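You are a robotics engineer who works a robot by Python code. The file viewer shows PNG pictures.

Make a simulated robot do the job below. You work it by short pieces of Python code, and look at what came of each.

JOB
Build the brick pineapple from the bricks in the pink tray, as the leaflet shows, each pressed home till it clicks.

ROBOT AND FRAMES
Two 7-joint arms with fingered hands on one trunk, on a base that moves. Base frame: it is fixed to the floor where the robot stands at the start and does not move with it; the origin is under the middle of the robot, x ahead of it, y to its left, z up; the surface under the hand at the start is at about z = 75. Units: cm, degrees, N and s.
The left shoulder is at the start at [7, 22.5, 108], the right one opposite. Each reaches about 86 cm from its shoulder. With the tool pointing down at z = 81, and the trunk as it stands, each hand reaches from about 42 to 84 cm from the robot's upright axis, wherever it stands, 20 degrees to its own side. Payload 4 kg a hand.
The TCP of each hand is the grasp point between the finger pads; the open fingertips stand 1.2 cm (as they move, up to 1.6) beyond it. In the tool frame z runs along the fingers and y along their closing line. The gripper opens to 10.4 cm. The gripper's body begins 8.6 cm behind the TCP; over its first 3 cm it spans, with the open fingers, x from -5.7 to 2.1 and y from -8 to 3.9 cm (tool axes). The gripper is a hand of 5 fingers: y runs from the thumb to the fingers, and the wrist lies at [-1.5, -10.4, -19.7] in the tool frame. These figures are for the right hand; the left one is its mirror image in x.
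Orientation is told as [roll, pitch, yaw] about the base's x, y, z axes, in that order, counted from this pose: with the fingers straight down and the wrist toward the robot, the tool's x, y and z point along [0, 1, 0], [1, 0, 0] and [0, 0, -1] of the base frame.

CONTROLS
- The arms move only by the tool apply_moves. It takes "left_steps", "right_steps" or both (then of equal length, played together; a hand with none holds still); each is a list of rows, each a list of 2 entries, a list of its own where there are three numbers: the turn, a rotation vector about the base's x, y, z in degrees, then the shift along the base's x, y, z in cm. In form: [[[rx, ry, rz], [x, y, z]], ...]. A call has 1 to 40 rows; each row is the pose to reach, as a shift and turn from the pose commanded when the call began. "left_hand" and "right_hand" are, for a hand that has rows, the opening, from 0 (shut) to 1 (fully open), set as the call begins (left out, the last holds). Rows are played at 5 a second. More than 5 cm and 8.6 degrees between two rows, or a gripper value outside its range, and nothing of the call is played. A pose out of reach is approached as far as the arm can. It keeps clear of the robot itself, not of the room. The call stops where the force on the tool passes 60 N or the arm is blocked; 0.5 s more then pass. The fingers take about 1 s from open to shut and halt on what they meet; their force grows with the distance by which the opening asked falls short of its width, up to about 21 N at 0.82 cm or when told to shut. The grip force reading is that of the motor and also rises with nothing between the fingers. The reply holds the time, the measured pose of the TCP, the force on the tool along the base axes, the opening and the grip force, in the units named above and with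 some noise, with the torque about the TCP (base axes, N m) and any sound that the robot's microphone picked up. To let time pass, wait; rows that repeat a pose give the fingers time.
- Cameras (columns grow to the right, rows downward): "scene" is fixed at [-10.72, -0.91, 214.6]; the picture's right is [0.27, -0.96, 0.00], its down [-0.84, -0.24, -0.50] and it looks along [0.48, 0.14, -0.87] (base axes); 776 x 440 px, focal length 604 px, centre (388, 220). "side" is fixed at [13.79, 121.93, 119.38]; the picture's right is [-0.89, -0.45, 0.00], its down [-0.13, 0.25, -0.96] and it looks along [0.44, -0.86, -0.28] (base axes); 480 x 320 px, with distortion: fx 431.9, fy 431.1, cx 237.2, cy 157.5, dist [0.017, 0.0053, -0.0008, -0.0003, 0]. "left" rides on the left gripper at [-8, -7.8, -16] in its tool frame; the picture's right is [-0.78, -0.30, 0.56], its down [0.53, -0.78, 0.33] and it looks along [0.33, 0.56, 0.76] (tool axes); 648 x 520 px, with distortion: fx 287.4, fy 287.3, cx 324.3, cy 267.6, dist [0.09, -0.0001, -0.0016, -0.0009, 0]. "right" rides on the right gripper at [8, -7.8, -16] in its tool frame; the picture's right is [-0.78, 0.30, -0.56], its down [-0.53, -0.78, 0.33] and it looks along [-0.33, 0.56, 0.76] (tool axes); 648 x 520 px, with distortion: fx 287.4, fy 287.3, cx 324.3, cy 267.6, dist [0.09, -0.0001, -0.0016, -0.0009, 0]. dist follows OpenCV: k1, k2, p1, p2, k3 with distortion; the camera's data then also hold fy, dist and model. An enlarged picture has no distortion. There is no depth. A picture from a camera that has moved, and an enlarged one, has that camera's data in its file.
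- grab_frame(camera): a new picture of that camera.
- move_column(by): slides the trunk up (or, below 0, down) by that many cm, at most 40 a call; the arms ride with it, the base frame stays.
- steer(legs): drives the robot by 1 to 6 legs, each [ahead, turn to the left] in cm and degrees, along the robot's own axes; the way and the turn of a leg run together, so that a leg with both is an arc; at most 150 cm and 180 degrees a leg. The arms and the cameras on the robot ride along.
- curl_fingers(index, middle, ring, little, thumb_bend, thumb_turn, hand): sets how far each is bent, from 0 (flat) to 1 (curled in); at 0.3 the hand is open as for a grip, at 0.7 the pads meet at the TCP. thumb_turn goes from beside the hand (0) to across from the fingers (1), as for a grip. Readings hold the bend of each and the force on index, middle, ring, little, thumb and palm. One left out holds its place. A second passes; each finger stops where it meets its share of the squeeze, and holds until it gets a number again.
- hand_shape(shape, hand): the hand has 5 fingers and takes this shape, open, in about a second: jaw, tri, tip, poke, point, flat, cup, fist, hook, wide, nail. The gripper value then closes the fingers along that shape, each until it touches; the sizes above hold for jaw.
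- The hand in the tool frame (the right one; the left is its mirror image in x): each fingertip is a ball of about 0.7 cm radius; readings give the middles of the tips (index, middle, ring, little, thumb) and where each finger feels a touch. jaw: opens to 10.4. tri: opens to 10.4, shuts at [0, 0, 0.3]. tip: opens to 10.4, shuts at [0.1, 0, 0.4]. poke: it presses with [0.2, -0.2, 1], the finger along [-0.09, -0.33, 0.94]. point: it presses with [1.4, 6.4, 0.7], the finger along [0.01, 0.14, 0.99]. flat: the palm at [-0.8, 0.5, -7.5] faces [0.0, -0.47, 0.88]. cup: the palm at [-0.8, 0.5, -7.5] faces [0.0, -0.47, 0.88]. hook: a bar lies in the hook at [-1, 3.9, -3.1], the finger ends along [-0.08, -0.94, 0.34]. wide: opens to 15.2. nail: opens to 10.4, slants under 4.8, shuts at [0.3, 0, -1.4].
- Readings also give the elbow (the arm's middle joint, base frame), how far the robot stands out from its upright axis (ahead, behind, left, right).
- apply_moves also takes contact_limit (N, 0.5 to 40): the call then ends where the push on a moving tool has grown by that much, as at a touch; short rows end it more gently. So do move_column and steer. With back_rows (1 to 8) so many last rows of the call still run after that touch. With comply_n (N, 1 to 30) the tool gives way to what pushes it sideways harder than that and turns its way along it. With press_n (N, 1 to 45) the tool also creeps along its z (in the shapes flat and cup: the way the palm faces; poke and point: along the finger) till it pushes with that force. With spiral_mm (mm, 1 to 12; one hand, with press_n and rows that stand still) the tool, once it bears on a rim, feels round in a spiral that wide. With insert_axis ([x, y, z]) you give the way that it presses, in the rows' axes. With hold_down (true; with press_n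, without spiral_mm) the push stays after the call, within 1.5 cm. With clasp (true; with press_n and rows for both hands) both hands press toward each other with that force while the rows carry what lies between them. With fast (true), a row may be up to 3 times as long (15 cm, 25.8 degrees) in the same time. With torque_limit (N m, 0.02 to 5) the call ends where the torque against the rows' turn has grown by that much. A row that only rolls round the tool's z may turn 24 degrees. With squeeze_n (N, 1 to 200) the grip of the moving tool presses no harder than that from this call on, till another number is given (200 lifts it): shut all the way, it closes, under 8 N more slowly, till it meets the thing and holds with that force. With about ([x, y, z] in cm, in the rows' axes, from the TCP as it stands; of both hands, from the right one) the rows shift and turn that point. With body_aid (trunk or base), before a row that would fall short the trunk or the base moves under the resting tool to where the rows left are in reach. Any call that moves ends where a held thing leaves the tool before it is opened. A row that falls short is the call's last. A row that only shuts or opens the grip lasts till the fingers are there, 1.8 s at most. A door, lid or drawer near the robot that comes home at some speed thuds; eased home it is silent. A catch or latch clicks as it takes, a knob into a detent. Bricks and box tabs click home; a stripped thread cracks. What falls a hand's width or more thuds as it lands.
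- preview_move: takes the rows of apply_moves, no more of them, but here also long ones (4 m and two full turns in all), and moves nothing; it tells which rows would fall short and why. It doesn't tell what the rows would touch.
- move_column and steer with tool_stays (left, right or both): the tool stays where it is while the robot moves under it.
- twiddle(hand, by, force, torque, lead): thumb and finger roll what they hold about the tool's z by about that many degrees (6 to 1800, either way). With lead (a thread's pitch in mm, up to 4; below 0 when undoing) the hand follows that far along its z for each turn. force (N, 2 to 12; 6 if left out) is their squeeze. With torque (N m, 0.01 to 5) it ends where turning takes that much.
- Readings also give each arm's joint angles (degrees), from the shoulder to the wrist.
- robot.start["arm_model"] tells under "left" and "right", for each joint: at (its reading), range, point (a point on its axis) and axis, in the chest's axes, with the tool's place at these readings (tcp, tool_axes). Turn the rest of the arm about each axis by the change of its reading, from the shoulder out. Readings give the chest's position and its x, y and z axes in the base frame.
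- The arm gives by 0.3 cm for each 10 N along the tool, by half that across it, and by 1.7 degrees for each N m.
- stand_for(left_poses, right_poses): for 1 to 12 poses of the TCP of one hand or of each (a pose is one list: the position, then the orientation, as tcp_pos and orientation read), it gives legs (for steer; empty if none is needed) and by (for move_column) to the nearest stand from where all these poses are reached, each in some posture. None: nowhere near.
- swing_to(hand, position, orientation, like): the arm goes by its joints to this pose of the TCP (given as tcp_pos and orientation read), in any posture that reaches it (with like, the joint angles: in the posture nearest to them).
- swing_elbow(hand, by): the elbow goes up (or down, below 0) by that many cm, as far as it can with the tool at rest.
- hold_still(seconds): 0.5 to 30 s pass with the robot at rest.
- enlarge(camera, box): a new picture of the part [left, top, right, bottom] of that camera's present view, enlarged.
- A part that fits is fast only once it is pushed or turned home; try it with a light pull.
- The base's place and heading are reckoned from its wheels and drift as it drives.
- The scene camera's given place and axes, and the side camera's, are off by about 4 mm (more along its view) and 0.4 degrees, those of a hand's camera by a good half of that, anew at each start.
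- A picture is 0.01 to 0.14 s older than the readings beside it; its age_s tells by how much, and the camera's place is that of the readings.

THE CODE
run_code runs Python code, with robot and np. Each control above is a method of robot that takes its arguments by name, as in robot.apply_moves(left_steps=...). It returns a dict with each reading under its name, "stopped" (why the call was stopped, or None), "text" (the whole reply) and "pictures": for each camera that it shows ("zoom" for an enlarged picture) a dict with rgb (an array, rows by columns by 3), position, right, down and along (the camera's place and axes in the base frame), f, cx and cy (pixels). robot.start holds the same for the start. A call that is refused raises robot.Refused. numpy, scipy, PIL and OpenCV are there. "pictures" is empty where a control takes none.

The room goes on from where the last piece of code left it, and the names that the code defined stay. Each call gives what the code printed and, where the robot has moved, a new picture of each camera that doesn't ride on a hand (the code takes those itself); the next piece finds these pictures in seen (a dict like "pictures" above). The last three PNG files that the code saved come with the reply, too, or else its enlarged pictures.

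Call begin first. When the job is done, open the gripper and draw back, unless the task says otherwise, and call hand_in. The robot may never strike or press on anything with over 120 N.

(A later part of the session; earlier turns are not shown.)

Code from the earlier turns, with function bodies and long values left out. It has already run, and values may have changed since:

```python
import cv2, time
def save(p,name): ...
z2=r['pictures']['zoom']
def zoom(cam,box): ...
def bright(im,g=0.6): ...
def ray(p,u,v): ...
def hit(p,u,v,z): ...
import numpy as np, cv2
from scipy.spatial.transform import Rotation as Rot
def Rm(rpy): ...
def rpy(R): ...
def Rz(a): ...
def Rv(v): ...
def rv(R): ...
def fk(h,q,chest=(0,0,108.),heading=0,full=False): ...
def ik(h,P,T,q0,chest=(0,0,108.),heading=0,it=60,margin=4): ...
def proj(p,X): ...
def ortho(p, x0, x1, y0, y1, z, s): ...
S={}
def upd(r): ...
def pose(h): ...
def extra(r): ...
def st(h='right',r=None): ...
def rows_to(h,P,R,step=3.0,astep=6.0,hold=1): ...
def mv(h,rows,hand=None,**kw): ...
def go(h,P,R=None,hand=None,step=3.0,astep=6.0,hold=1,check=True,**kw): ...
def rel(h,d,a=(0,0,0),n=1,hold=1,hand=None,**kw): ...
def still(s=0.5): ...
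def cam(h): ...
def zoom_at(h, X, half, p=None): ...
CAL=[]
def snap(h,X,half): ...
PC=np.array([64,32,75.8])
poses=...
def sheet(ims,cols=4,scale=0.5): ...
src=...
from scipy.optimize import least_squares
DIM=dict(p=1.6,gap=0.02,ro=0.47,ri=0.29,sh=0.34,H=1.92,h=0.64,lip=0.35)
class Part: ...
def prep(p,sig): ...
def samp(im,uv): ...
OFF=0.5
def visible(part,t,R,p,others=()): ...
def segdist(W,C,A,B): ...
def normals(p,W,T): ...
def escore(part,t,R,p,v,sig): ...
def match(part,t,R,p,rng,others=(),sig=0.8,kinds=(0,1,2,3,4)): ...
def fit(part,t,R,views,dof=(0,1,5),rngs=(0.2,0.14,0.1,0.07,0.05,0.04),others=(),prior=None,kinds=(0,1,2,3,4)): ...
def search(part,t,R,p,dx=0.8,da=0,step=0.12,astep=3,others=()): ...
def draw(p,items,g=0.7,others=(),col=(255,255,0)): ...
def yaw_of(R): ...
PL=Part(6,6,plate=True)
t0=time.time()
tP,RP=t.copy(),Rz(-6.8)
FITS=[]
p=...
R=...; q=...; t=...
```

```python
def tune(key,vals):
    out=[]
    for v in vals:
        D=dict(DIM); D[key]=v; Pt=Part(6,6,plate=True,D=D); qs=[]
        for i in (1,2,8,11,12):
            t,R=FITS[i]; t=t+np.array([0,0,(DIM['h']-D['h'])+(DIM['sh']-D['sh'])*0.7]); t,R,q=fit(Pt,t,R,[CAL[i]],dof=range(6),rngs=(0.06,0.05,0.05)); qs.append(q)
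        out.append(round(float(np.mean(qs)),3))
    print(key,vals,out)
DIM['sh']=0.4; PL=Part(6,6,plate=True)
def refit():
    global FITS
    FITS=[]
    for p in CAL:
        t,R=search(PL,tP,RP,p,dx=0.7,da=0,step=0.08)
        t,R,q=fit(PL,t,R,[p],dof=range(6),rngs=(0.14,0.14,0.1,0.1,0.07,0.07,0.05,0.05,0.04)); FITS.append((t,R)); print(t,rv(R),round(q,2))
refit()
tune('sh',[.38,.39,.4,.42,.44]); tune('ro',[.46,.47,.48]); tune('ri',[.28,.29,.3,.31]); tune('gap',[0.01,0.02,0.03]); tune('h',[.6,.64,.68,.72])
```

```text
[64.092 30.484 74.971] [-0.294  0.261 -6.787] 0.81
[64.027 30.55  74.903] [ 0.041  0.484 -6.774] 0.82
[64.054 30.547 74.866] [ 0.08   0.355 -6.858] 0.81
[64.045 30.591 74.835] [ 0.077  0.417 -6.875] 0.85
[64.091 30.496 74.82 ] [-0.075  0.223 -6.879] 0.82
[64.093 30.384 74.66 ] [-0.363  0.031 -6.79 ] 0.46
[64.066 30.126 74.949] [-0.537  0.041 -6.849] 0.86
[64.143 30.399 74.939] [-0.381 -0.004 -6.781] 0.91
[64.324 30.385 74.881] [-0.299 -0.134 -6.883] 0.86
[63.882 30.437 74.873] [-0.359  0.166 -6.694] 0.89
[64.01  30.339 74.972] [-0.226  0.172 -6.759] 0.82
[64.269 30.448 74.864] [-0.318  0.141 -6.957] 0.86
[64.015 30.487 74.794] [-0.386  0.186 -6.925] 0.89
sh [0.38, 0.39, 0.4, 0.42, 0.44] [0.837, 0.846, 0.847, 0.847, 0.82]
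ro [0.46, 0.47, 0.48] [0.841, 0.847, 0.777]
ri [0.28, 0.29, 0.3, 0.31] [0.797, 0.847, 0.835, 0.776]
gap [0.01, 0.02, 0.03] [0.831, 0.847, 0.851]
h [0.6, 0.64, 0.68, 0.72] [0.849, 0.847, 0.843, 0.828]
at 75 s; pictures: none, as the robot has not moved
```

```python
DIM.update(sh=0.4,ro=0.467,ri=0.293,gap=0.025); PL=Part(6,6,plate=True)
def CR(p):
    M=np.stack([p['right'],p['down'],p['along']],1); return Rot.from_matrix(M).as_matrix()
good=[i for i in range(len(CAL)) if i!=5]
OBS=[(CR(CAL[i]).T@(FITS[i][0]-CAL[i]['position']),CR(CAL[i]).T@FITS[i][1]) for i in good]
def he(src,x0t,x0R,OBS=OBS,scale=False):
    def res(x):
        Rc=x0R@Rv(x[3:6]); tc=x0t+x[:3]; tp=x[6:9]; Rp=Rv(x[9:12]); out=[]
        for (P,R),(to,Ro) in zip(src,OBS):
            out.append(np.r_[P+R@(tc+Rc@to*(1+(x[12] if scale else 0)))-tp, rv(R@Rc@Ro@Rp.T)*0.2])
        return np.concatenate(out)
    o=least_squares(res,np.r_[np.zeros(6),64,30.5,75,0,0,-6.8,0]); r=o.fun.reshape(-1,6)*[1,1,1,5,5,5]
    return o.x,r
srcA=[(CAL[i]['position'],CR(CAL[i])) for i in good]
srcB=[CAL[i]['tool'] for i in good]
Rn=Rv([-38.6,38.48,143.65]); tn=np.array([8,-7.8,-16.])
for nm,s,a,b in (('cam',srcA,np.zeros(3),np.eye(3)),('tool',srcB,tn,Rn)):
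    x,r=he(s,a,b); print(nm,x); print(r); print(r.std(0))
srcC=[]
for i in good:
    p=CAL[i]; P,T=fk('right',p['q'],(0,0,0),0); C=p['cax'].T; srcC.append((C@P+p['chest'],Rot.from_matrix(C@T).as_matrix()))
x,r=he(srcC,tn,Rn); print('fk',x); print(r); print(r.std(0))
save(draw(CAL[5],[(PL,*FITS[5])]),'a.png')
```

```text
cam [ 0.372 -0.162 -0.46   0.295  0.237  0.086 64.231 30.497 75.575 -0.027 -0.047 -6.817  0.   ]
[[ 0.022  0.031  0.08  -0.038 -0.003  0.049]
 [-0.049  0.014 -0.013  0.12   0.138  0.064]
 [-0.042 -0.029 -0.045  0.047  0.016 -0.021]
 [-0.002  0.005 -0.058  0.048  0.077 -0.038]
 [ 0.085 -0.096 -0.071 -0.113 -0.108 -0.041]
 [-0.068 -0.169  0.05  -0.124  0.034 -0.014]
 [-0.01   0.037  0.058  0.028 -0.02   0.055]
 [ 0.102  0.049  0.025  0.102  0.017 -0.047]
 [-0.051  0.016 -0.028  0.018  0.055  0.042]
 [ 0.039  0.057  0.052  0.083 -0.048  0.092]
 [ 0.003  0.028 -0.009 -0.037 -0.087 -0.051]
 [-0.028  0.056 -0.041 -0.134 -0.073 -0.089]]
[0.052 0.065 0.049 0.085 0.069 0.055]
tool [-0.088 -0.01   0.019  0.394  0.195 -0.056 64.316 30.438 74.904 -0.02  -0.031 -6.641  0.   ]
[[-0.055 -0.034  0.02  -0.064 -0.088  0.01 ]
 [ 0.028  0.026  0.063  0.035  0.113  0.086]
 [-0.007 -0.049  0.062  0.013  0.082  0.034]
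 [-0.032  0.015 -0.101 -0.029  0.106  0.008]
 [ 0.036  0.039 -0.07  -0.169 -0.088  0.018]
 [-0.019  0.114  0.085 -0.102 -0.013 -0.04 ]
 [-0.039  0.052 -0.078 -0.052 -0.064 -0.066]
 [ 0.005 -0.053  0.055  0.133  0.01  -0.021]
 [ 0.017 -0.09  -0.02   0.114  0.024  0.015]
 [ 0.021  0.05   0.068  0.205  0.032 -0.009]
 [ 0.097 -0.024 -0.012 -0.099 -0.12  -0.036]
 [-0.051 -0.048 -0.071  0.017  0.006  0.001]]
[0.042 0.056 0.064 0.104 0.075 0.038]
fk [-0.055  0.027 -0.053  0.321  0.132  0.167 64.255 30.464 74.944  0.03   0.043 -6.843  0.   ]
[[ 0.005  0.01   0.014 -0.061  0.076 -0.048]
 [ 0.002  0.083 -0.039  0.119  0.068 -0.002]
 [-0.059 -0.102 -0.135  0.095  0.03  -0.064]
 [-0.033 -0.022 -0.032  0.053  0.019  0.023]
 [ 0.016  0.024 -0.058  0.021 -0.169  0.025]
 [ 0.007 -0.049  0.145 -0.141  0.032 -0.029]
 [ 0.003 -0.05   0.114 -0.083 -0.034  0.042]
 [-0.013 -0.039  0.178 -0.035  0.058  0.004]
 [ 0.012  0.022 -0.096 -0.059  0.024 -0.023]
 [-0.007  0.066 -0.069  0.099 -0.069  0.118]
 [ 0.069  0.007  0.006  0.023 -0.018 -0.041]
 [-0.002  0.048 -0.027 -0.031 -0.018 -0.004]]
[0.029 0.052 0.093 0.078 0.066 0.047]
at 75 s; pictures: a.png
```

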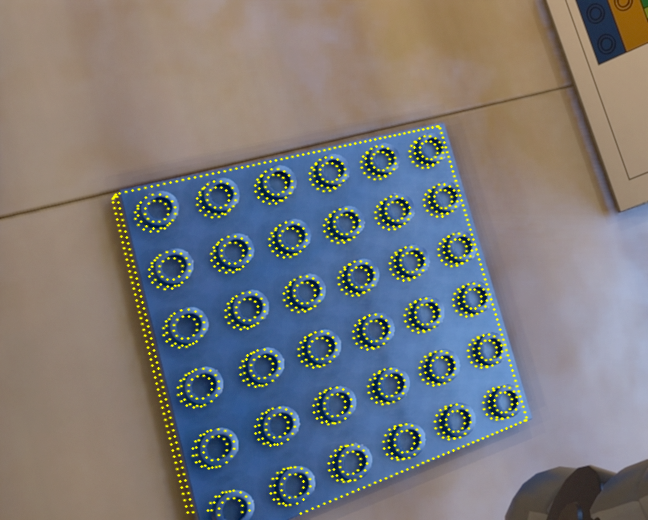

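```python
RN={'right':Rv([-38.6,38.48,143.65])}; TN={'right':np.array([8,-7.8,-16.]),'left':np.array([-8,-7.8,-16.])}
# nominal camera axes in tool frame
def nomR(sgn):
    a=np.array([-0.333*sgn,0.555,0.762]); r=np.array([-0.777,0.2962*sgn,-0.5555*sgn]); d=np.cross(a,r)
    return Rot.from_matrix(np.stack([r,d,a],1)).as_matrix()
print(rv(nomR(1)))
RN={'right':nomR(1),'left':nomR(-1)}
def tool_est(p):
    h=p['hand']; raw=p.get('raw',p)
    Ra=CR(raw)@RN[h].T; Pa=raw['position']-Ra@TN[h]
    Pb,Rb=p['tool']
    P,T=fk(h,p['q'],(0,0,0),0); C=p['cax'].T; Pc=C@P+p['chest']; Rc=C@T
    R=Rot.from_matrix([Ra,Rb,Rc]).mean().as_matrix()
    return (Pa+Pb+Pc)/3,R
t,R=fit(PL,FITS[5][0]+[0.05,0.1,0],FITS[5][1],[CAL[5]],dof=range(6),rngs=(0.2,0.2,0.14,0.14,0.1,0.1,0.07,0.05,0.04))[:2]; print(t,rv(R))
src=[tool_est(CAL[i]) for i in good]
x,r=he(src,TN['right'],RN['right']); print(x); print(r); print(r.std(0))
x2,r2=he(src,TN['right'],RN['right'],scale=True); print(x2,r2.std(0))
HE={'right':(TN['right']+x[:3],RN['right']@Rv(x[3:6])),'left':(TN['left'],RN['left'])}
print(robot.preview_move(left_steps=[[list(rv(Rm([0,0,-40])@pose('left')[1].T)),list(np.array([52,54,90])-pose('left')[0])]])['text'])
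```

```text
[-38.497  38.465 143.682]
[64.1   30.39  75.036] [-0.253  0.36  -6.77 ]
[-0.064 -0.001 -0.216  0.337  0.238  0.05  64.267 30.466 75.141 -0.006 -0.012 -6.765  0.   ]
[[-0.009  0.003  0.038 -0.055 -0.005  0.003]
 [-0.006  0.041  0.004  0.091  0.107  0.049]
 [-0.036 -0.06  -0.039  0.052  0.043 -0.017]
 [-0.022 -0.001 -0.064  0.024  0.067 -0.002]
 [ 0.046 -0.011 -0.067 -0.087 -0.121  0.001]
 [-0.027 -0.034  0.093 -0.123  0.018 -0.028]
 [-0.015  0.013  0.031 -0.036 -0.039  0.01 ]
 [ 0.031 -0.014  0.086  0.066  0.028 -0.021]
 [-0.007 -0.017 -0.048  0.024  0.034  0.011]
 [ 0.018  0.058  0.017  0.129 -0.028  0.067]
 [ 0.056  0.004 -0.005 -0.038 -0.075 -0.043]
 [-0.027  0.019 -0.046 -0.049 -0.028 -0.031]]
[0.029 0.03  0.053 0.073 0.06  0.031]
[-0.083  0.03  -0.169  0.342  0.241  0.049 64.272 30.456 75.181 -0.004 -0.015 -6.762 -0.003] [0.03  0.029 0.05  0.073 0.06  0.031]
every row is in reach
left fingertips at the last pose, as now bent (base frame): [[56.0, 49.8, 89.8], [57.2, 51.0, 89.7], [58.4, 52.3, 90.1], [59.1, 53.6, 92.0], [47.5, 57.8, 89.8]]
at 75 s; pictures: scene, side
```

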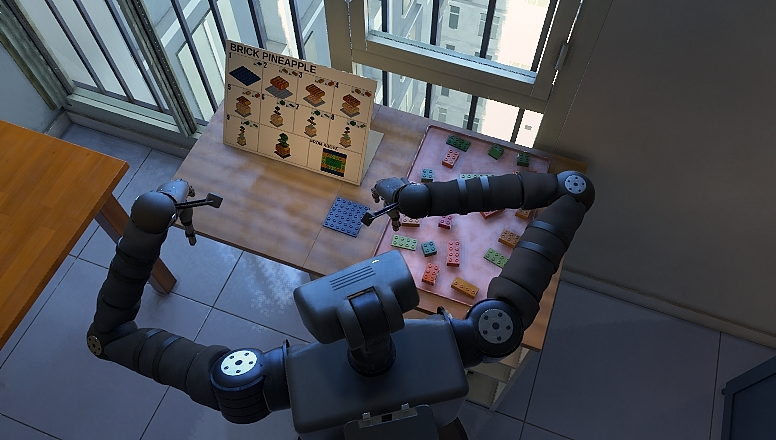

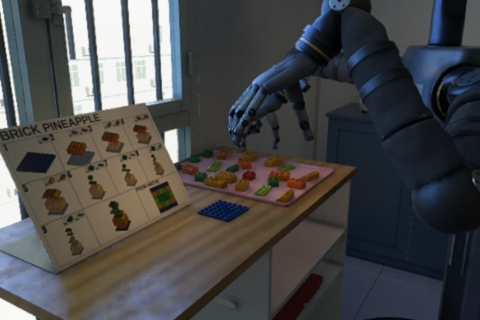

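```python
src='''
def fix(z):
    # replace the camera pose of a hand picture by the calibrated one
    h=z['hand']
    if 'raw' not in z: z['raw']={k:np.array(z[k]) for k in('position','right','down','along')}
    P,R=tool_est(z); z['T']=(P,R); tc,Rc=HE[h]; M=R@Rc
    z['position']=P+R@tc; z['right'],z['down'],z['along']=M.T.copy()
    return z
def tag(z,h):
    z['tool']=pose(h); z['q']=list(S[h+'_joint angles']); z['chest']=list(S['chest position']); z['cax']=np.array(S['chest axes']); z['hand']=h; z['ft']=np.array(S[h+'_fingertips'])
    return fix(z)
def snap(h,X,half,wait=0.5):
    if wait: still(wait)
    p=tag(cam(h),h); return tag(zoom_at(h,X,half,p),h)
'''
open('lib5.py','w').write(src); exec(src)
PARTS={'4':Part(4,2),'3':Part(3,2),'2':Part(2,2),'P4':Part(4,2,plate=True),'P6':Part(6,2,plate=True),'S4':Part(4,2,slope=True),'S2':Part(2,2,slope=True)}
# name: part, x,y, yaw of part's x axis (slopes fall toward part +y)
BR={'gP4':['P4',95.2,8.3,77],'gS_a':['S2',93.9,-2.4,73],'g2_b':['2',93.9,-10.3,4],'o3_a':['3',88.7,9.3,-9],'g2_a':['2',81.3,14.2,8],'lP6':['P6',84.4,.4,-75],'o4_a':['4',88,-11.8,-73],'y4_a':['4',74.7,16.7,-3],'y4_b':['4',74.3,10.8,-9],'gS_b':['S2',77.5,1.1,-95],'o4_b':['4',75.9,-4.9,-46],'y3_a':['3',77.9,-13.2,-10],'y3_b':['3',66.8,14.9,-80],'r2':['2',68.7,6,0],'lP4_a':['P4',60,14.7,90],'g2_c':['2',59.7,8.2,28],'o4_c':['4',60,2,9],'y4_c':['4',67.5,-11.5,77],'lP4_b':['P4',62,-9,73],'yS_a':['S4',52.3,16.9,-88],'o3_b':['3',53,6,-1],'yS_b':['S4',52,-2.9,-104]}
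BK={k:[PARTS[v[0]],np.array([v[1],v[2]-1.2,75.4]),Rz(v[3])] for k,v in BR.items()}
SUR=[]
for P,y in [([62,0,90],30),([76,0,90],30),([88,-2,90],20),([82,-18,90],20),([68,-18,92],20)]:
    go('right',P,y); still()
    p=tag(cam('right'),'right'); z=tag(zoom('right',[20,140,340,400]),'right'); SUR.append((p,z)); print(S['right_joint angles'],S['right_elbow'])
save(sheet([draw(z,list(BK.values())) for p,z in SUR],cols=3,scale=0.8),'a.png')
```

```text
[100.2, 87.1, -94.7, 143.9, 63.9, -72.1, 58.4] [48.73, -36.69, 108.01]
[96.8, 78.0, -94.1, 116.1, 68.8, -62.5, 41.4] [53.17, -33.53, 108.76]
[96.4, 67.8, -95.4, 90.0, 72.0, -58.8, 35.3] [57.07, -29.26, 109.46]
[94.8, 92.9, -91.8, 99.0, 80.6, -57.4, 16.2] [46.14, -38.56, 108.18]
[97.9, 113.6, -87.3, 128.7, 78.8, -65.7, 24.8] [34.89, -42.19, 106.44]
at 86 s; pictures: scene, side, a.png
```

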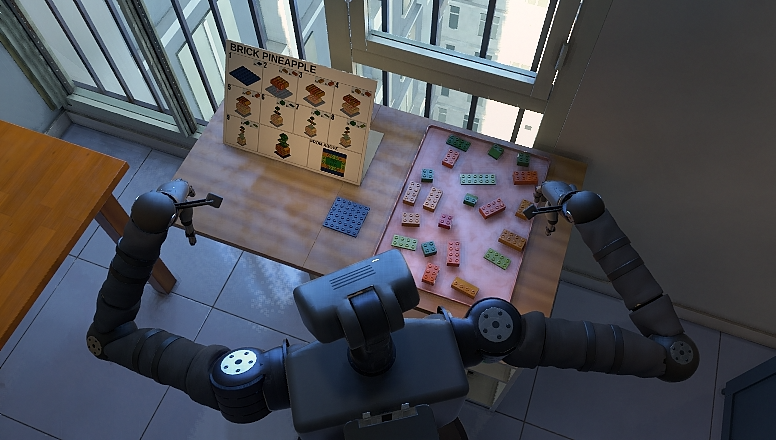

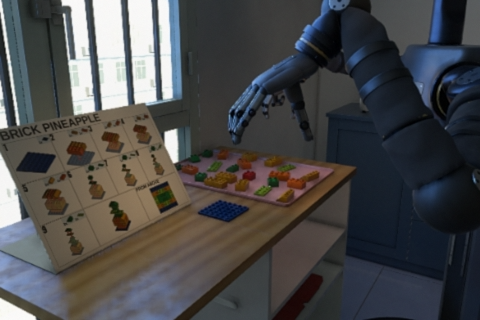

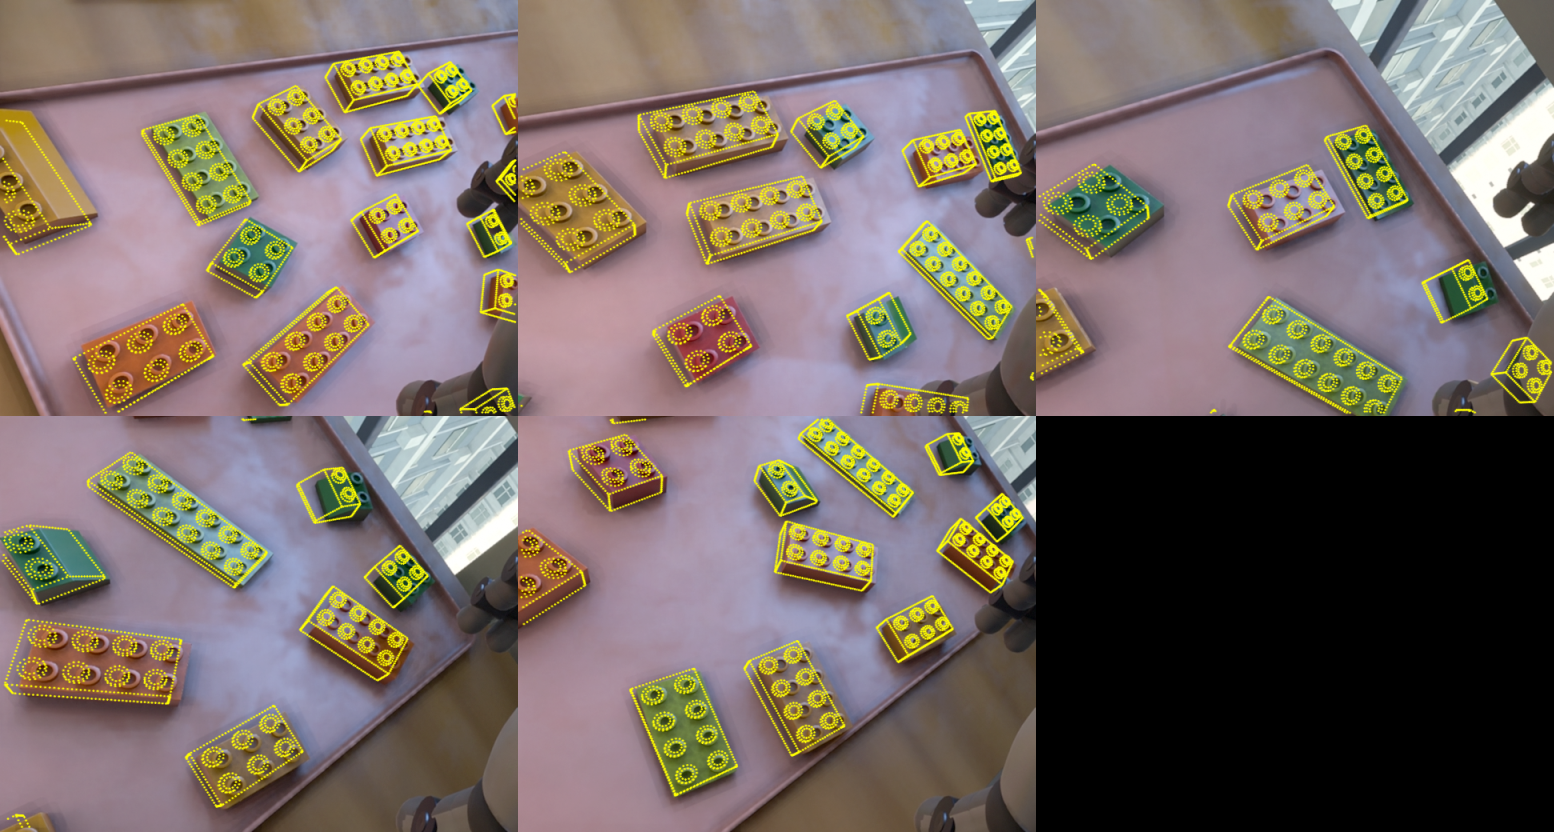

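```python
def handcaps(p):
    P,R=p['T']; ft=p['ft']; sg=1 if p['hand']=='right' else -1
    W=lambda v:P+R@np.array(v,float)
    caps=[(W(ft[4]),W(ft[4]+[0,-1.6,-1.8]),0.95),(W(ft[4]+[0,-1.6,-1.8]),W([0,-5,-6]),1.2),(W([0,-5,-6]),W([0,-6,-10]),2.3)]
    for i in (0,1): caps.append((W(ft[i]),W(ft[i]+[0,1.0,-2.2]),0.85)); caps.append((W(ft[i]+[0,1.0,-2.2]),W([ft[i][0],3,-7]),1.0))
    return caps
for p,z in SUR: z['caps']=handcaps(z)
def cover(b,z): 
    part,t,R=b; own=~part.blocks(part.X,R.T@(z['position']-t))
    return visible(part,t,R,z).sum()/own.sum()
for k,b in BK.items():
    vs=[(cover(b,z),np.linalg.norm(z['position']-b[1]),i) for i,(p,z) in enumerate(SUR)]
    vs=sorted([v for v in vs if v[0]>0.6],key=lambda v:v[1]/v[0]**2)
    if not vs: print(k,'unseen'); continue
    z=SUR[vs[0][2]][1]
    t,R=search(b[0],b[1]+[0.4,0,0],b[2],z,dx=0.72,da=6,step=0.08,astep=2)
    t,R,q=fit(b[0],t,R,[z],dof=(0,1,2,5))
    b[1],b[2]=t,R; print(k,t,round(yaw_of(R),1),round(q,2),[v[2] for v in vs])
save(sheet([draw(z,list(BK.values())) for p,z in SUR],cols=3,scale=0.8),'a.png')
```

```text
gP4 [95.428  6.585 75.486] 76.2 0.55 [2, 1]
gS_a [94.694 -4.266 75.555] 65.1 0.51 [2, 3, 4]
g2_b [ 94.251 -12.177  75.265] 3.4 0.49 [3, 4]
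o3_a [89.086  7.519 75.568] -13.0 0.69 [2, 1]
g2_a [82.048 12.541 75.321] 10.0 0.67 [1, 2, 0]
lP6 [84.66  -1.138 75.543] -75.3 0.72 [3, 2, 1, 4]
o4_a [ 88.174 -13.574  75.412] -73.5 0.61 [3, 4]
y4_a [75.244 15.156 75.469] -6.2 0.82 [1, 0]
y4_b [74.82   9.3   75.479] -9.9 0.8 [1, 0]
gS_b [77.669 -0.501 75.435] -99.1 0.62 [1, 4, 3]
o4_b [76.149 -6.566 75.512] -46.4 0.7 [3, 4]
y3_a [ 78.039 -14.863  75.504] -13.8 0.67 [3, 4]
y3_b [67.253 13.553 75.515] -78.8 0.67 [0, 1]
r2 [69.12   4.565 75.479] -3.6 0.65 [1, 0, 4]
lP4_a [60.497 13.492 75.601] 90.9 0.87 [0]
g2_c [60.102  6.993 75.411] 31.2 0.77 [0]
o4_c [60.393  0.632 75.547] 9.9 0.7 [0]
y4_c [ 67.984 -13.105  75.428] 75.4 0.64 [4]
lP4_b [ 61.999 -10.37   75.522] 70.1 0.62 [4]
yS_a unseen
o3_b [53.298  4.968 75.584] -6.3 0.67 [0]
yS_b unseen
at 86 s; pictures: a.png
```

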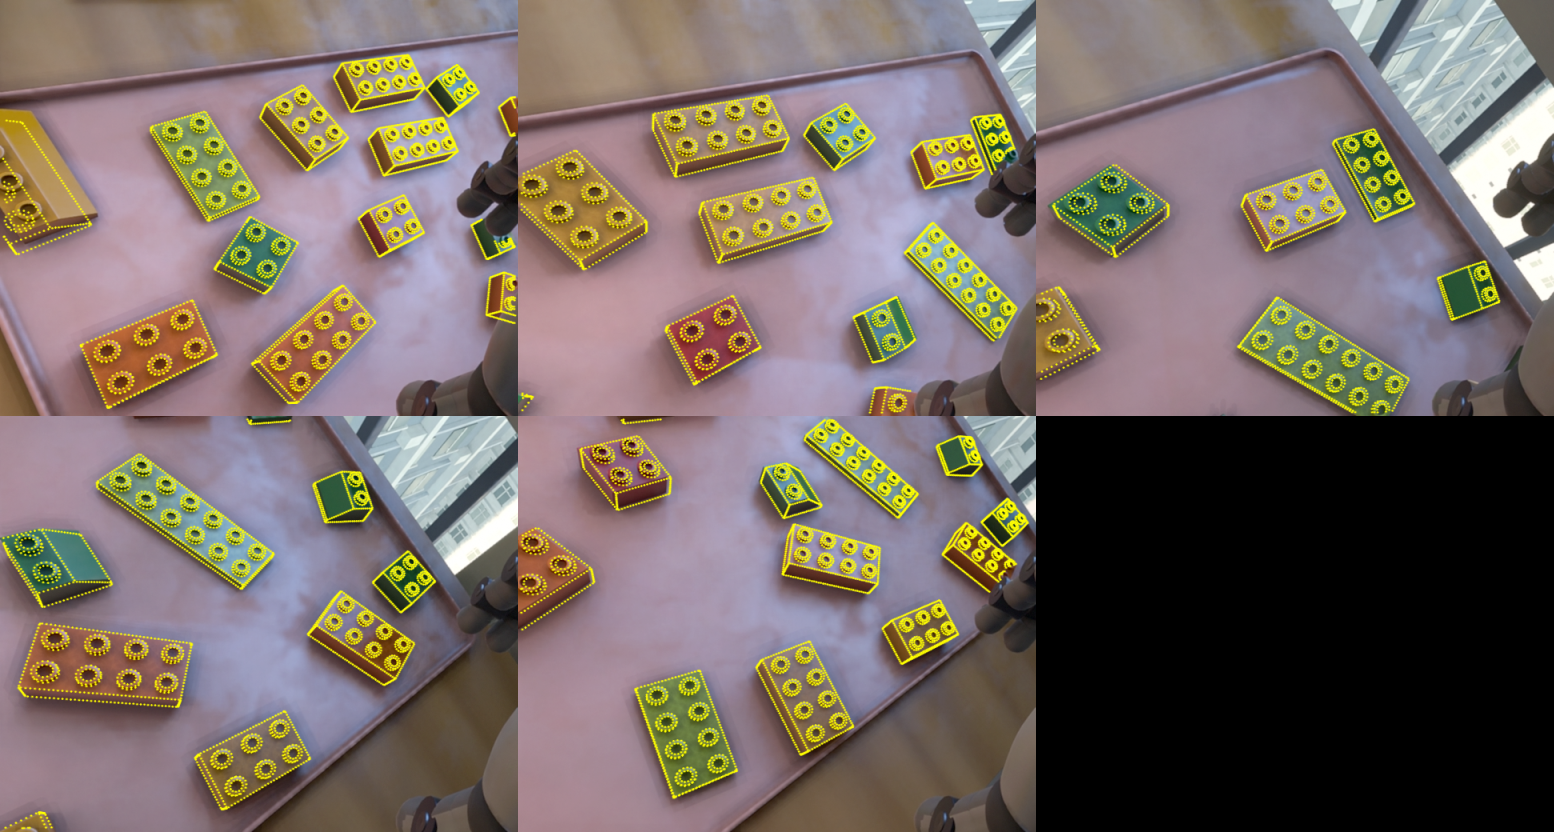

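```python
go('right',[64,10,92],30); go('right',[62,28,88],29)
def zoom_fixed(c,X,half):
    p=robot.start['pictures'][c]; return zoom_at(c,X,half,p)
ims=[]
def profile(z,P,R,s=40):
    ys=np.arange(-9,9,1/s); zs=np.arange(-9,3,1/s); Y,Z=np.meshgrid(ys,zs)
    uv=proj(z,P+np.outer(Y.ravel(),R[:,1])+np.outer(Z.ravel(),R[:,2])).astype(np.float32)
    im=bright(cv2.remap(z['rgb'],uv[:,0].reshape(Y.shape),uv[:,1].reshape(Y.shape),cv2.INTER_CUBIC),0.55).copy()
    for y in range(-9,9): cv2.line(im,((y+9)*s,0),((y+9)*s,12*s),(255,0,0) if y==0 else (90,160,90),1)
    for y in range(-9,3): cv2.line(im,(0,(y+9)*s),(18*s,(y+9)*s),(255,0,0) if y==0 else (90,160,90),1)
    return im
for shp,o in (('tri',0.61),('tri',0.305),('nail',0.305),('poke',None)):
    upd(robot.hand_shape(shape=shp,hand='right'))
    if o: rel('right',[0,0,0],hand=o,hold=4)
    still(); P,R=pose('right'); z=zoom_fixed('side',P+[0,0,3],7.5); im=profile(z,P,R)
    for f in S['right_fingertips']: cv2.circle(im,(int((f[1]+9)*40),int((f[2]+9)*40)),28,(255,255,0),1)
    ims.append(im); print(shp,S['right_fingertips'])
save(sheet(ims,2,1),'a.png')
upd(robot.hand_shape(shape='tri',hand='right'))
```

```text
tri [[0.86, 3.93, 0.42], [-0.93, 3.87, 0.42], [-2.44, -0.76, -5.65], [-3.61, -0.89, -6.2], [-0.06, -4.04, 0.3]]
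tri [[0.98, 2.28, 0.4], [-0.88, 2.3, 0.37], [-2.49, -0.74, -5.45], [-3.61, -0.89, -6.2], [0.01, -2.41, 0.3]]
nail [[0.16, 2.4, -1.41], [-0.9, -0.4, -4.69], [-2.49, -0.74, -5.45], [-3.77, -0.82, -6.19], [0.18, -2.32, -1.5]]
poke [[0.13, -0.03, 0.25], [-0.95, -0.35, -4.66], [-2.54, -0.66, -5.48], [-3.71, -0.93, -6.16], [0.59, -0.31, -4.12]]
at 106 s; pictures: scene, side, a.png
```

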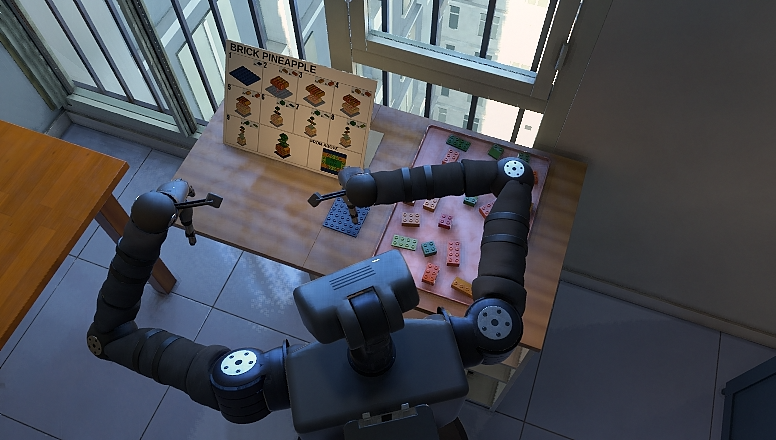

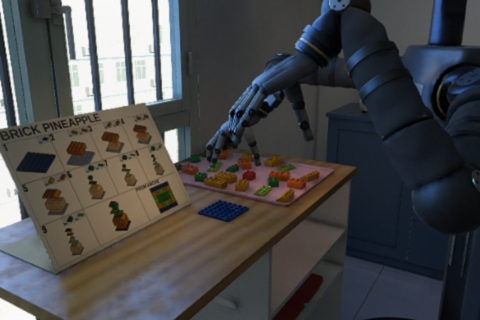

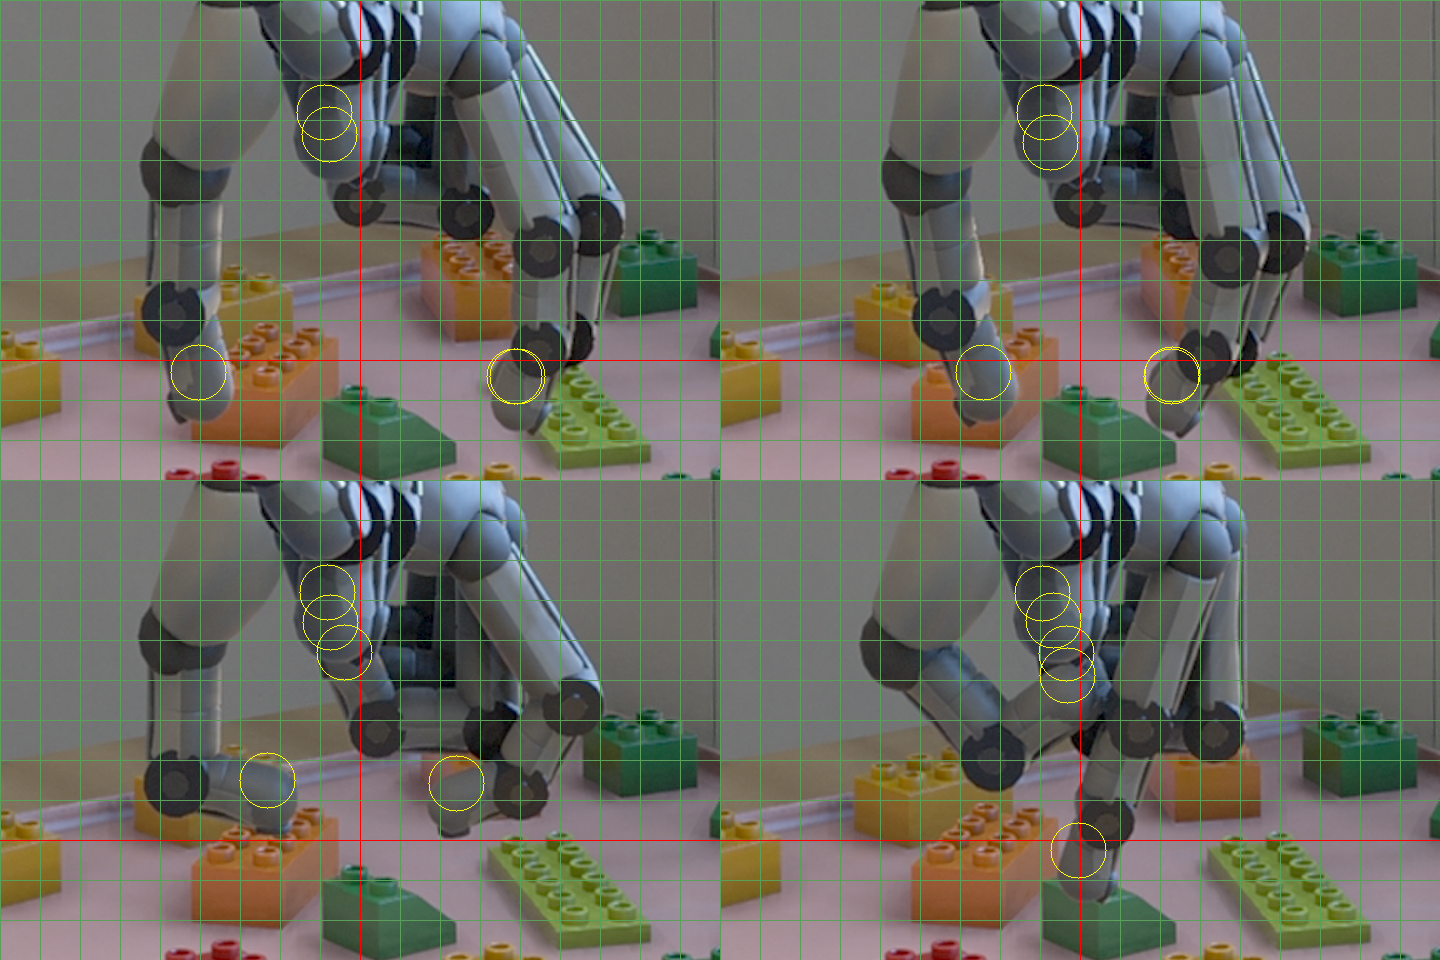

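```python
go('right',[54,31,84],80,hand=0.61); go('right',[54,31,77.2],80); still(); st()
def T_now(h='right'):
    p=tag(cam(h),h); return p['T']
print(T_now()[0])
r=rel('right',[0,0,-1.6],n=16,contact_limit=2); st(); still(1); st(); print(S['right_mean force'],T_now()[0],S['right_fingertips'])
z=snap('right',[60,31,75.5],9); save(z,'a.png')
rel('right',[0,0,6],n=4)
```

```text
r pos [53.84, 30.91, 77.12] ori [0.0, 0.1, 80.0] F [0.0, 0.3, 0.9] w 6.29 ff [0.0, 0.1, 0.0, 0.1, 0.0, 0.0] stop: None []
[53.821 30.975 77.14 ]
r pos [53.76, 31.02, 76.27] ori [0.0, 0.0, 80.0] F [0.5, 0.8, 0.5] w 6.3 ff [0.0, 1.2, 0.0, 0.0, 0.1, 0.0] stop: stopped in row 12 (right hand): the force on the tool changed by as much as was asked; the commanded pose now lies on the row's line, as far along as the tool got ["right joints allow a turn about the tool's z of: [140.0, -190.0]", "stopped in row 12 (right hand): the force on the tool changed by as much as was asked; the commanded pose now lies on the row's line, as far along as the tool got"]
r pos [53.75, 31.02, 76.25] ori [0.0, 0.1, 79.9] F [1.3, -0.2, 1.2] w 6.32 ff [0.9, 0.4, 0.1, 0.1, 0.1, 0.0] stop: None []
[0.43, -0.27, 2.2] [53.771 31.035 76.222] [[0.74, 3.89, 0.36], [-0.87, 3.9, 0.32], [-2.54, -0.66, -5.48], [-3.68, -0.77, -6.12], [-0.05, -4.07, 0.29]]
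at 115 s; pictures: scene, side, a.png
```

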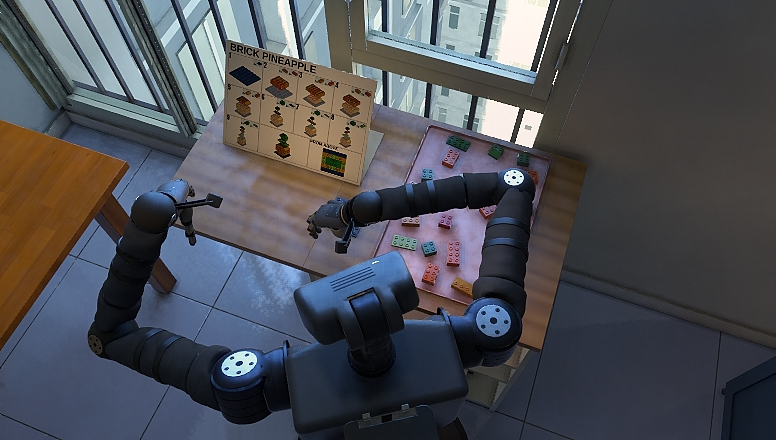

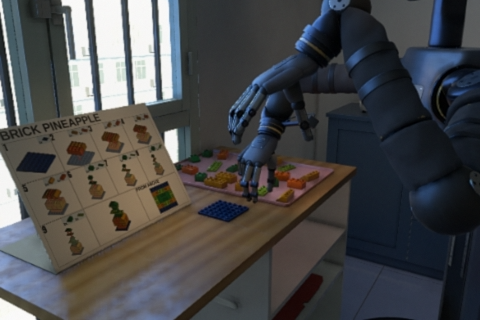

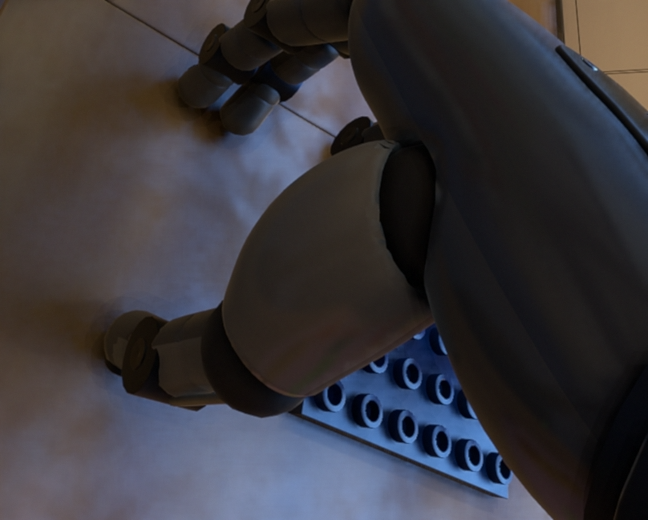

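```python
def he_fix(src,x0t,x0R,OBS,zt=75.0):
    def res(x):
        Rc=x0R@Rv(x[3:6]); tc=x0t+x[:3]; tp=np.r_[x[6:8],zt]; Rp=Rz(x[8]); out=[]
        for (P,R),(to,Ro) in zip(src,OBS): out.append(np.r_[P+R@(tc+Rc@to)-tp, rv(R@Rc@Ro@Rp.T)*0.2])
        return np.concatenate(out)
    o=least_squares(res,np.r_[np.zeros(6),64,30.5,-6.8]); return o.x,o.fun.reshape(-1,6)*[1,1,1,5,5,5]
x,r=he_fix(src if isinstance(src,list) else [tool_est(CAL[i]) for i in good],TN['right'],RN['right'],OBS); print(x,r.std(0))
HE['right']=(TN['right']+x[:3],RN['right']@Rv(x[3:6])); tP=np.r_[x[6:8],75.0]; RP=Rz(x[8])
for p,z in SUR: fix(p); fix(z)
ZT=75.37
for k,b in BK.items(): b[1][2]=ZT
# calibrate the scene camera on the bricks of the start zoom, then fit the two yellow slopes there
def fit_cam(p,items,rngs=(0.3,0.2,0.14,0.1,0.07,0.05),others=(),rot=True,wr=0.02,wt=0.02):
    # moves the picture's camera so that the known items fit
    C0=np.array(p['position']); M0=CR(p); cen=np.mean([i[1] for i in items],0)
    def setc(q,C,M): q['position']=C; q['right'],q['down'],q['along']=M.T.copy()
    def mk(x): Rr=Rv(x[3:]); return cen+Rr@(C0-cen)+x[:3],Rr@M0
    x=np.zeros(6); D=(cen-C0)@p['along']
    for rng in rngs:
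        Ms=[]
        for i,(part,t,R) in enumerate(items):
            idx,q,n,w=match(part,t,R,p,rng,list(others)+[o for j,o in enumerate(items) if j!=i and np.linalg.norm(o[1]-t)<9])
            Ms.append((part.X[idx]@R.T+t,q,n,w))
        W,q,n,w=[np.concatenate(m) for m in zip(*Ms)]; pp={k:p[k] for k in p if k in('f','cx','cy','fy','dist')}
        def res(x):
            setc(pp,*mk(x)); return np.r_[((proj(pp,W)-q)*n).sum(1)*np.sqrt(w)*D/p['f'],x[:3]*wt,x[3:]*wr]
        o=least_squares(res,x,loss='cauchy',f_scale=rng*0.3,max_nfev=12,x_scale=[1,1,1,10,10,10]); x=o.x; setc(p,*mk(x))
    return x,float(((w>0.3)&(np.abs(o.fun[:len(w)])<0.02)).mean())
zs=dict(z2); zs.pop('_c',None); zs['position']=z2['position']+np.array([0.4,-1.4,0])
its=[tuple(b) for k,b in BK.items() if k not in('yS_a','yS_b','y4_c')]+[(PL,tP,RP)]
print(fit_cam(zs,its,rngs=(0.4,0.3,0.3,0.2,0.2,0.15,0.1)))
for k in('yS_a','yS_b'):
    b=BK[k]; t,R=search(b[0],b[1]+[0.4,0,0],b[2],zs,dx=0.8,da=6,step=0.08,astep=2); t,R,q=fit(b[0],t,R,[zs],rngs=(0.2,0.15,0.1)); b[1],b[2]=t,R; print(k,t,yaw_of(R),q)
im=bright(ortho(zs,44,102,-22,40,76.2,16),0.8); save(im,'a.png')
save(draw(zs,list(BK.values())),'b.png')
```

```text
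[-0.067 -0.001 -0.076  0.331  0.235  0.062 64.266 30.463 -6.777] [0.038 0.026 0.052 0.073 0.06  0.03 ]
(array([-0.247, -0.034,  0.109,  0.083,  0.17 , -0.855]), 0.25920957589516047)
yS_a [52.821 15.976 75.37 ] -88.99123548171409 0.3468354430379747
yS_b [52.141 -4.112 75.37 ] -105.98556170124819 0.3367088607594937
at 115 s; pictures: a.png, b.png
```

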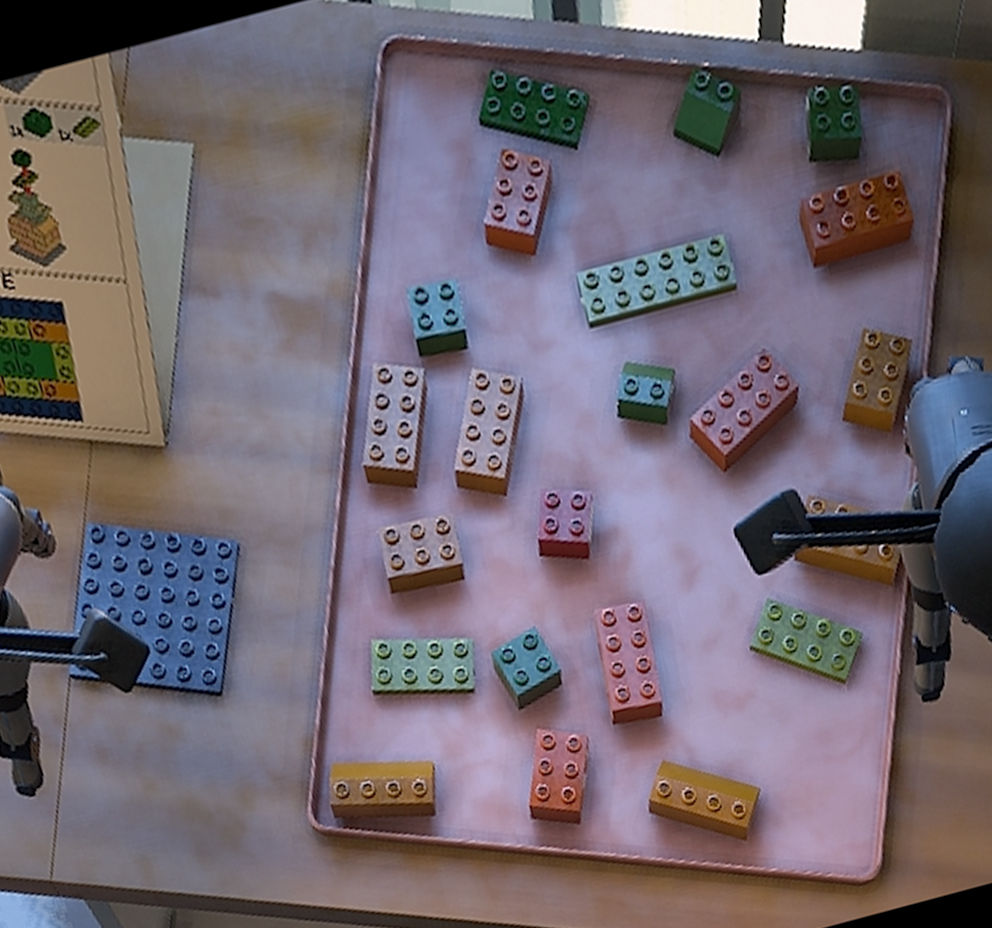

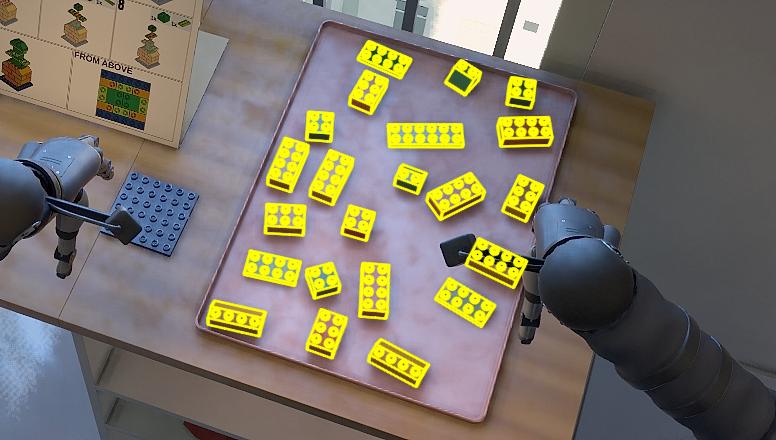

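```python
RIM=[((98.25,16.1),(51.4,20.4)),((95.75,-19.25),(47.9,-14.9)),((99.6,15),(96.6,-18.1)),((50,19.4),(47.1,-13.75))]
def sd(P,A,B):
    P,A,B=map(np.array,(P,A,B)); t=np.clip((P-A)@(B-A)/((B-A)@(B-A)),0,1); return np.linalg.norm(P-A-t*(B-A))
def rectd(P,b):
    part,t,R=b; l=R[:2,:2].T@(np.array(P)-t[:2]); d=np.abs(l)-[part.a,part.b]
    return np.linalg.norm(np.maximum(d,0))+min(d.max(),0)
def clearance(k,yaw,w,gone=(),off=(0,0)):
    c=BK[k][1][:2]+off; ey=Rz(yaw)[:2,0]; ex=Rz(yaw)[:2,1]; best=(9,'')
    circ=[(0,-(w/2+.78),.78,0),(0,-(w/2+1.35),.8,1)]+[(x,w/2+.7,.7,0) for x in(-.9,.9)]+[(x,w/2+1.4,.65,1) for x in(-.9,.9)]
    for x,y,r,hi in circ:
        P=c+ex*x+ey*y
        for kk,b in BK.items():
            if kk==k or kk in gone or (hi and b[0].plate): continue
            best=min(best,(rectd(P,b)-r,kk))
        if not hi:
            for A,B in RIM: best=min(best,(sd(P,A,B)-0.3-r*0.9,'rim'))
    return round(best[0],2),best[1]
def wrap(a,c=0): return (a-c+180)%360-180+c
def options(k,gone=()):
    part,t,R=BK[k]; y=yaw_of(R); out=[]
    for nm,a,w in(('along',0,2*part.a),('across',90,2*part.b)):
        for s in(0,180):
            yw=wrap(y+a+s,40)
            if -75<yw<150: out.append((nm,round(yw),*clearance(k,yw,w+0.8,gone)))
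    return out
for k in BK: print(k,[(o[0],o[1],float(o[2]),o[3]) for o in options(k)])
```

```text
gP4 [('along', 76, 0.93, 'rim'), ('across', -14, -0.31, 'rim')]
gS_a [('along', 65, 0.47, 'rim'), ('across', -25, -0.61, 'rim')]
g2_b [('along', 3, -0.84, 'rim'), ('across', 93, 1.45, 'rim')]
o3_a [('along', -13, 0.62, 'gP4'), ('across', 77, 2.85, 'lP6')]
g2_a [('along', 10, 0.59, 'y4_a'), ('across', 100, 1.28, 'rim')]
lP6 [('along', 105, 2.12, 'o3_a'), ('across', 15, 1.59, 'gS_b')]
o4_a [('along', -74, -0.27, 'rim'), ('along', 106, -0.08, 'rim'), ('across', 16, 0.43, 'g2_b')]
y4_a [('along', -6, -0.51, 'g2_a'), ('across', 84, -0.58, 'rim')]
y4_b [('along', -10, 0.75, 'y3_b'), ('across', 80, 0.22, 'y4_a')]
gS_b [('along', 81, 0.26, 'o4_b'), ('across', -9, 1.51, 'lP6')]
o4_b [('along', -46, 1.94, 'y3_a'), ('along', 134, 1.57, 'gS_b'), ('across', 44, 0.77, 'gS_b')]
y3_a [('along', -14, 0.42, 'rim'), ('across', 76, -0.96, 'rim')]
y3_b [('along', 101, 0.85, 'rim'), ('across', 11, 0.68, 'y4_a')]
r2 [('along', -4, 2.16, 'y4_b'), ('across', 86, 0.61, 'y4_b')]
lP4_a [('along', 91, -1.15, 'g2_c'), ('across', 1, 0.93, 'y3_b')]
g2_c [('along', 31, 0.49, 'lP4_a'), ('across', 121, -0.15, 'lP4_a'), ('across', -59, 0.21, 'lP4_a')]
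o4_c [('along', 10, 0.83, 'yS_b'), ('across', 100, 0.55, 'g2_c')]
y4_c [('along', 75, -0.31, 'rim'), ('across', -15, 1.35, 'rim')]
lP4_b [('along', 70, 0.57, 'rim'), ('across', -20, 0.81, 'y4_c')]
yS_a [('along', 91, -0.86, 'rim'), ('across', 1, -0.63, 'rim')]
o3_b [('along', -6, -0.01, 'rim'), ('across', 84, 1.79, 'yS_b')]
yS_b [('along', 74, 1.87, 'o3_b'), ('across', -16, 0.48, 'rim')]
at 115 s; pictures: none, as the robot has not moved
```

```python
src='''
def T_now(h='right'): return tag(cam(h),h)['T']
def settle(P,R,h='right',n=2,tol=0.06,**kw):
    # closed-loop correction on the averaged tool pose
    for i in range(n):
        p,r=T_now(h); d=np.array(P)-p; a=rv(R@r.T)
        if np.linalg.norm(d)<tol and np.linalg.norm(a)<0.2: break
        rel(h,d,a,n=int(max(1,np.ceil(np.linalg.norm(d)/1.5),np.ceil(np.linalg.norm(a)/5))),hold=2,**kw)
    return T_now(h)
GONE=set()
def look_brick(k,dx=0.4,da=4):
    b=BK[k]; z=snap('right',b[1]+[0,0,1],max(b[0].a+1.2,3.6)); z['caps']=handcaps(z)
    oth=[tuple(v) for kk,v in BK.items() if kk!=k and kk not in GONE and np.linalg.norm(v[1]-b[1])<9]
    t,R=search(b[0],b[1],b[2],z,dx=dx,da=da,step=0.05,astep=1,others=oth)
    t,R,q=fit(b[0],t,R,[z],others=oth,rngs=(0.14,0.1,0.07,0.05,0.04))
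    print(k,'seen',t,round(yaw_of(R),2),'q',round(q,2),'moved',t-b[1]); b[1],b[2]=t,R
    return z
def grip_yaw(k,near):
    y=yaw_of(BK[k][2]); return near+((y-near+45)%90-45)
def hover(k,near,w,h=4.5,zg=1.75):
    t=BK[k][1]; y=grip_yaw(k,near); p=pose('right')[0]
    go('right',[t[0],t[1],max(p[2],84)],y,hand=w/10.4); go('right',[t[0],t[1],ZT+zg+h],y)
    print('q',S['right_joint angles'],'elbow',S['right_elbow'])
    return look_brick(k)
'''
open('lib6.py','w').write(src); exec(src)
go('right',[58,15,88],50)
go('right',[68,-10,86],0)
z=hover('y4_c',-15,4.1); save(draw(z,[tuple(BK['y4_c'])]),'a.png'); st()
```

```text
q [83.4, 96.1, -96.9, 136.4, 42.9, -78.3, 90.3] elbow [44.34, -39.32, 106.92]
y4_c seen [ 67.838 -12.979  75.37 ] 76.47 q 0.14 moved [-0.146  0.127  0.   ]
r pos [67.92, -12.92, 81.74] ori [-0.3, -0.1, -14.5] F [-0.1, 0.3, 0.2] w 4.04 ff [0.1, 0.0, 0.0, 0.0, 0.0, 0.1] stop: None []
at 122 s; pictures: scene, side, a.png
```

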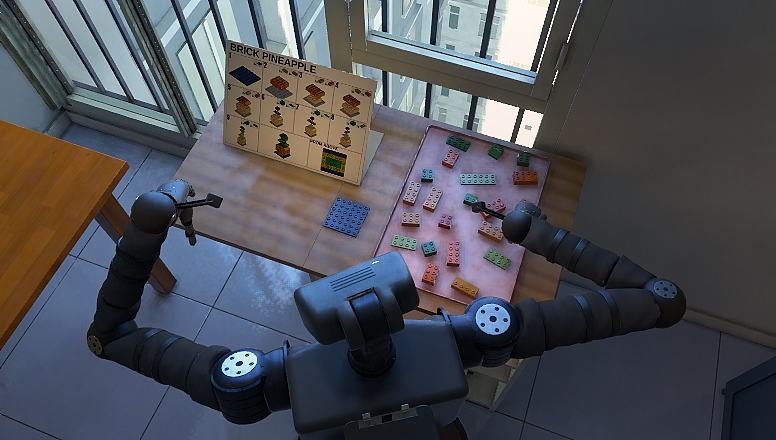

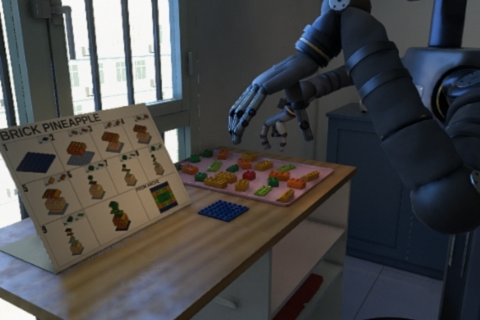

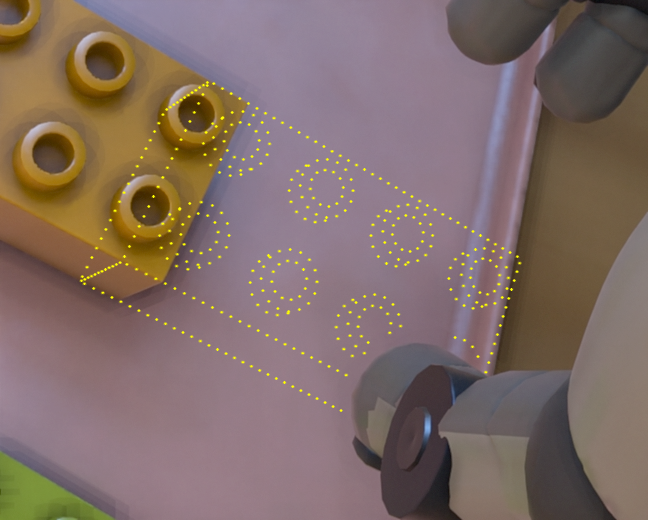

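```python
p=tag(cam('right'),'right'); save(draw(p,list(BK.values())),'b.png')
a=zoom('scene',[360,115,560,325]); a['position']=zs['position']; 
for k_ in('right','down','along'): a[k_]=zs[k_]
save(draw(a,list(BK.values()),g=0.9),'a.png'); save(a,'c.png')
```

```text
at 122 s; pictures: b.png, a.png, c.png
```

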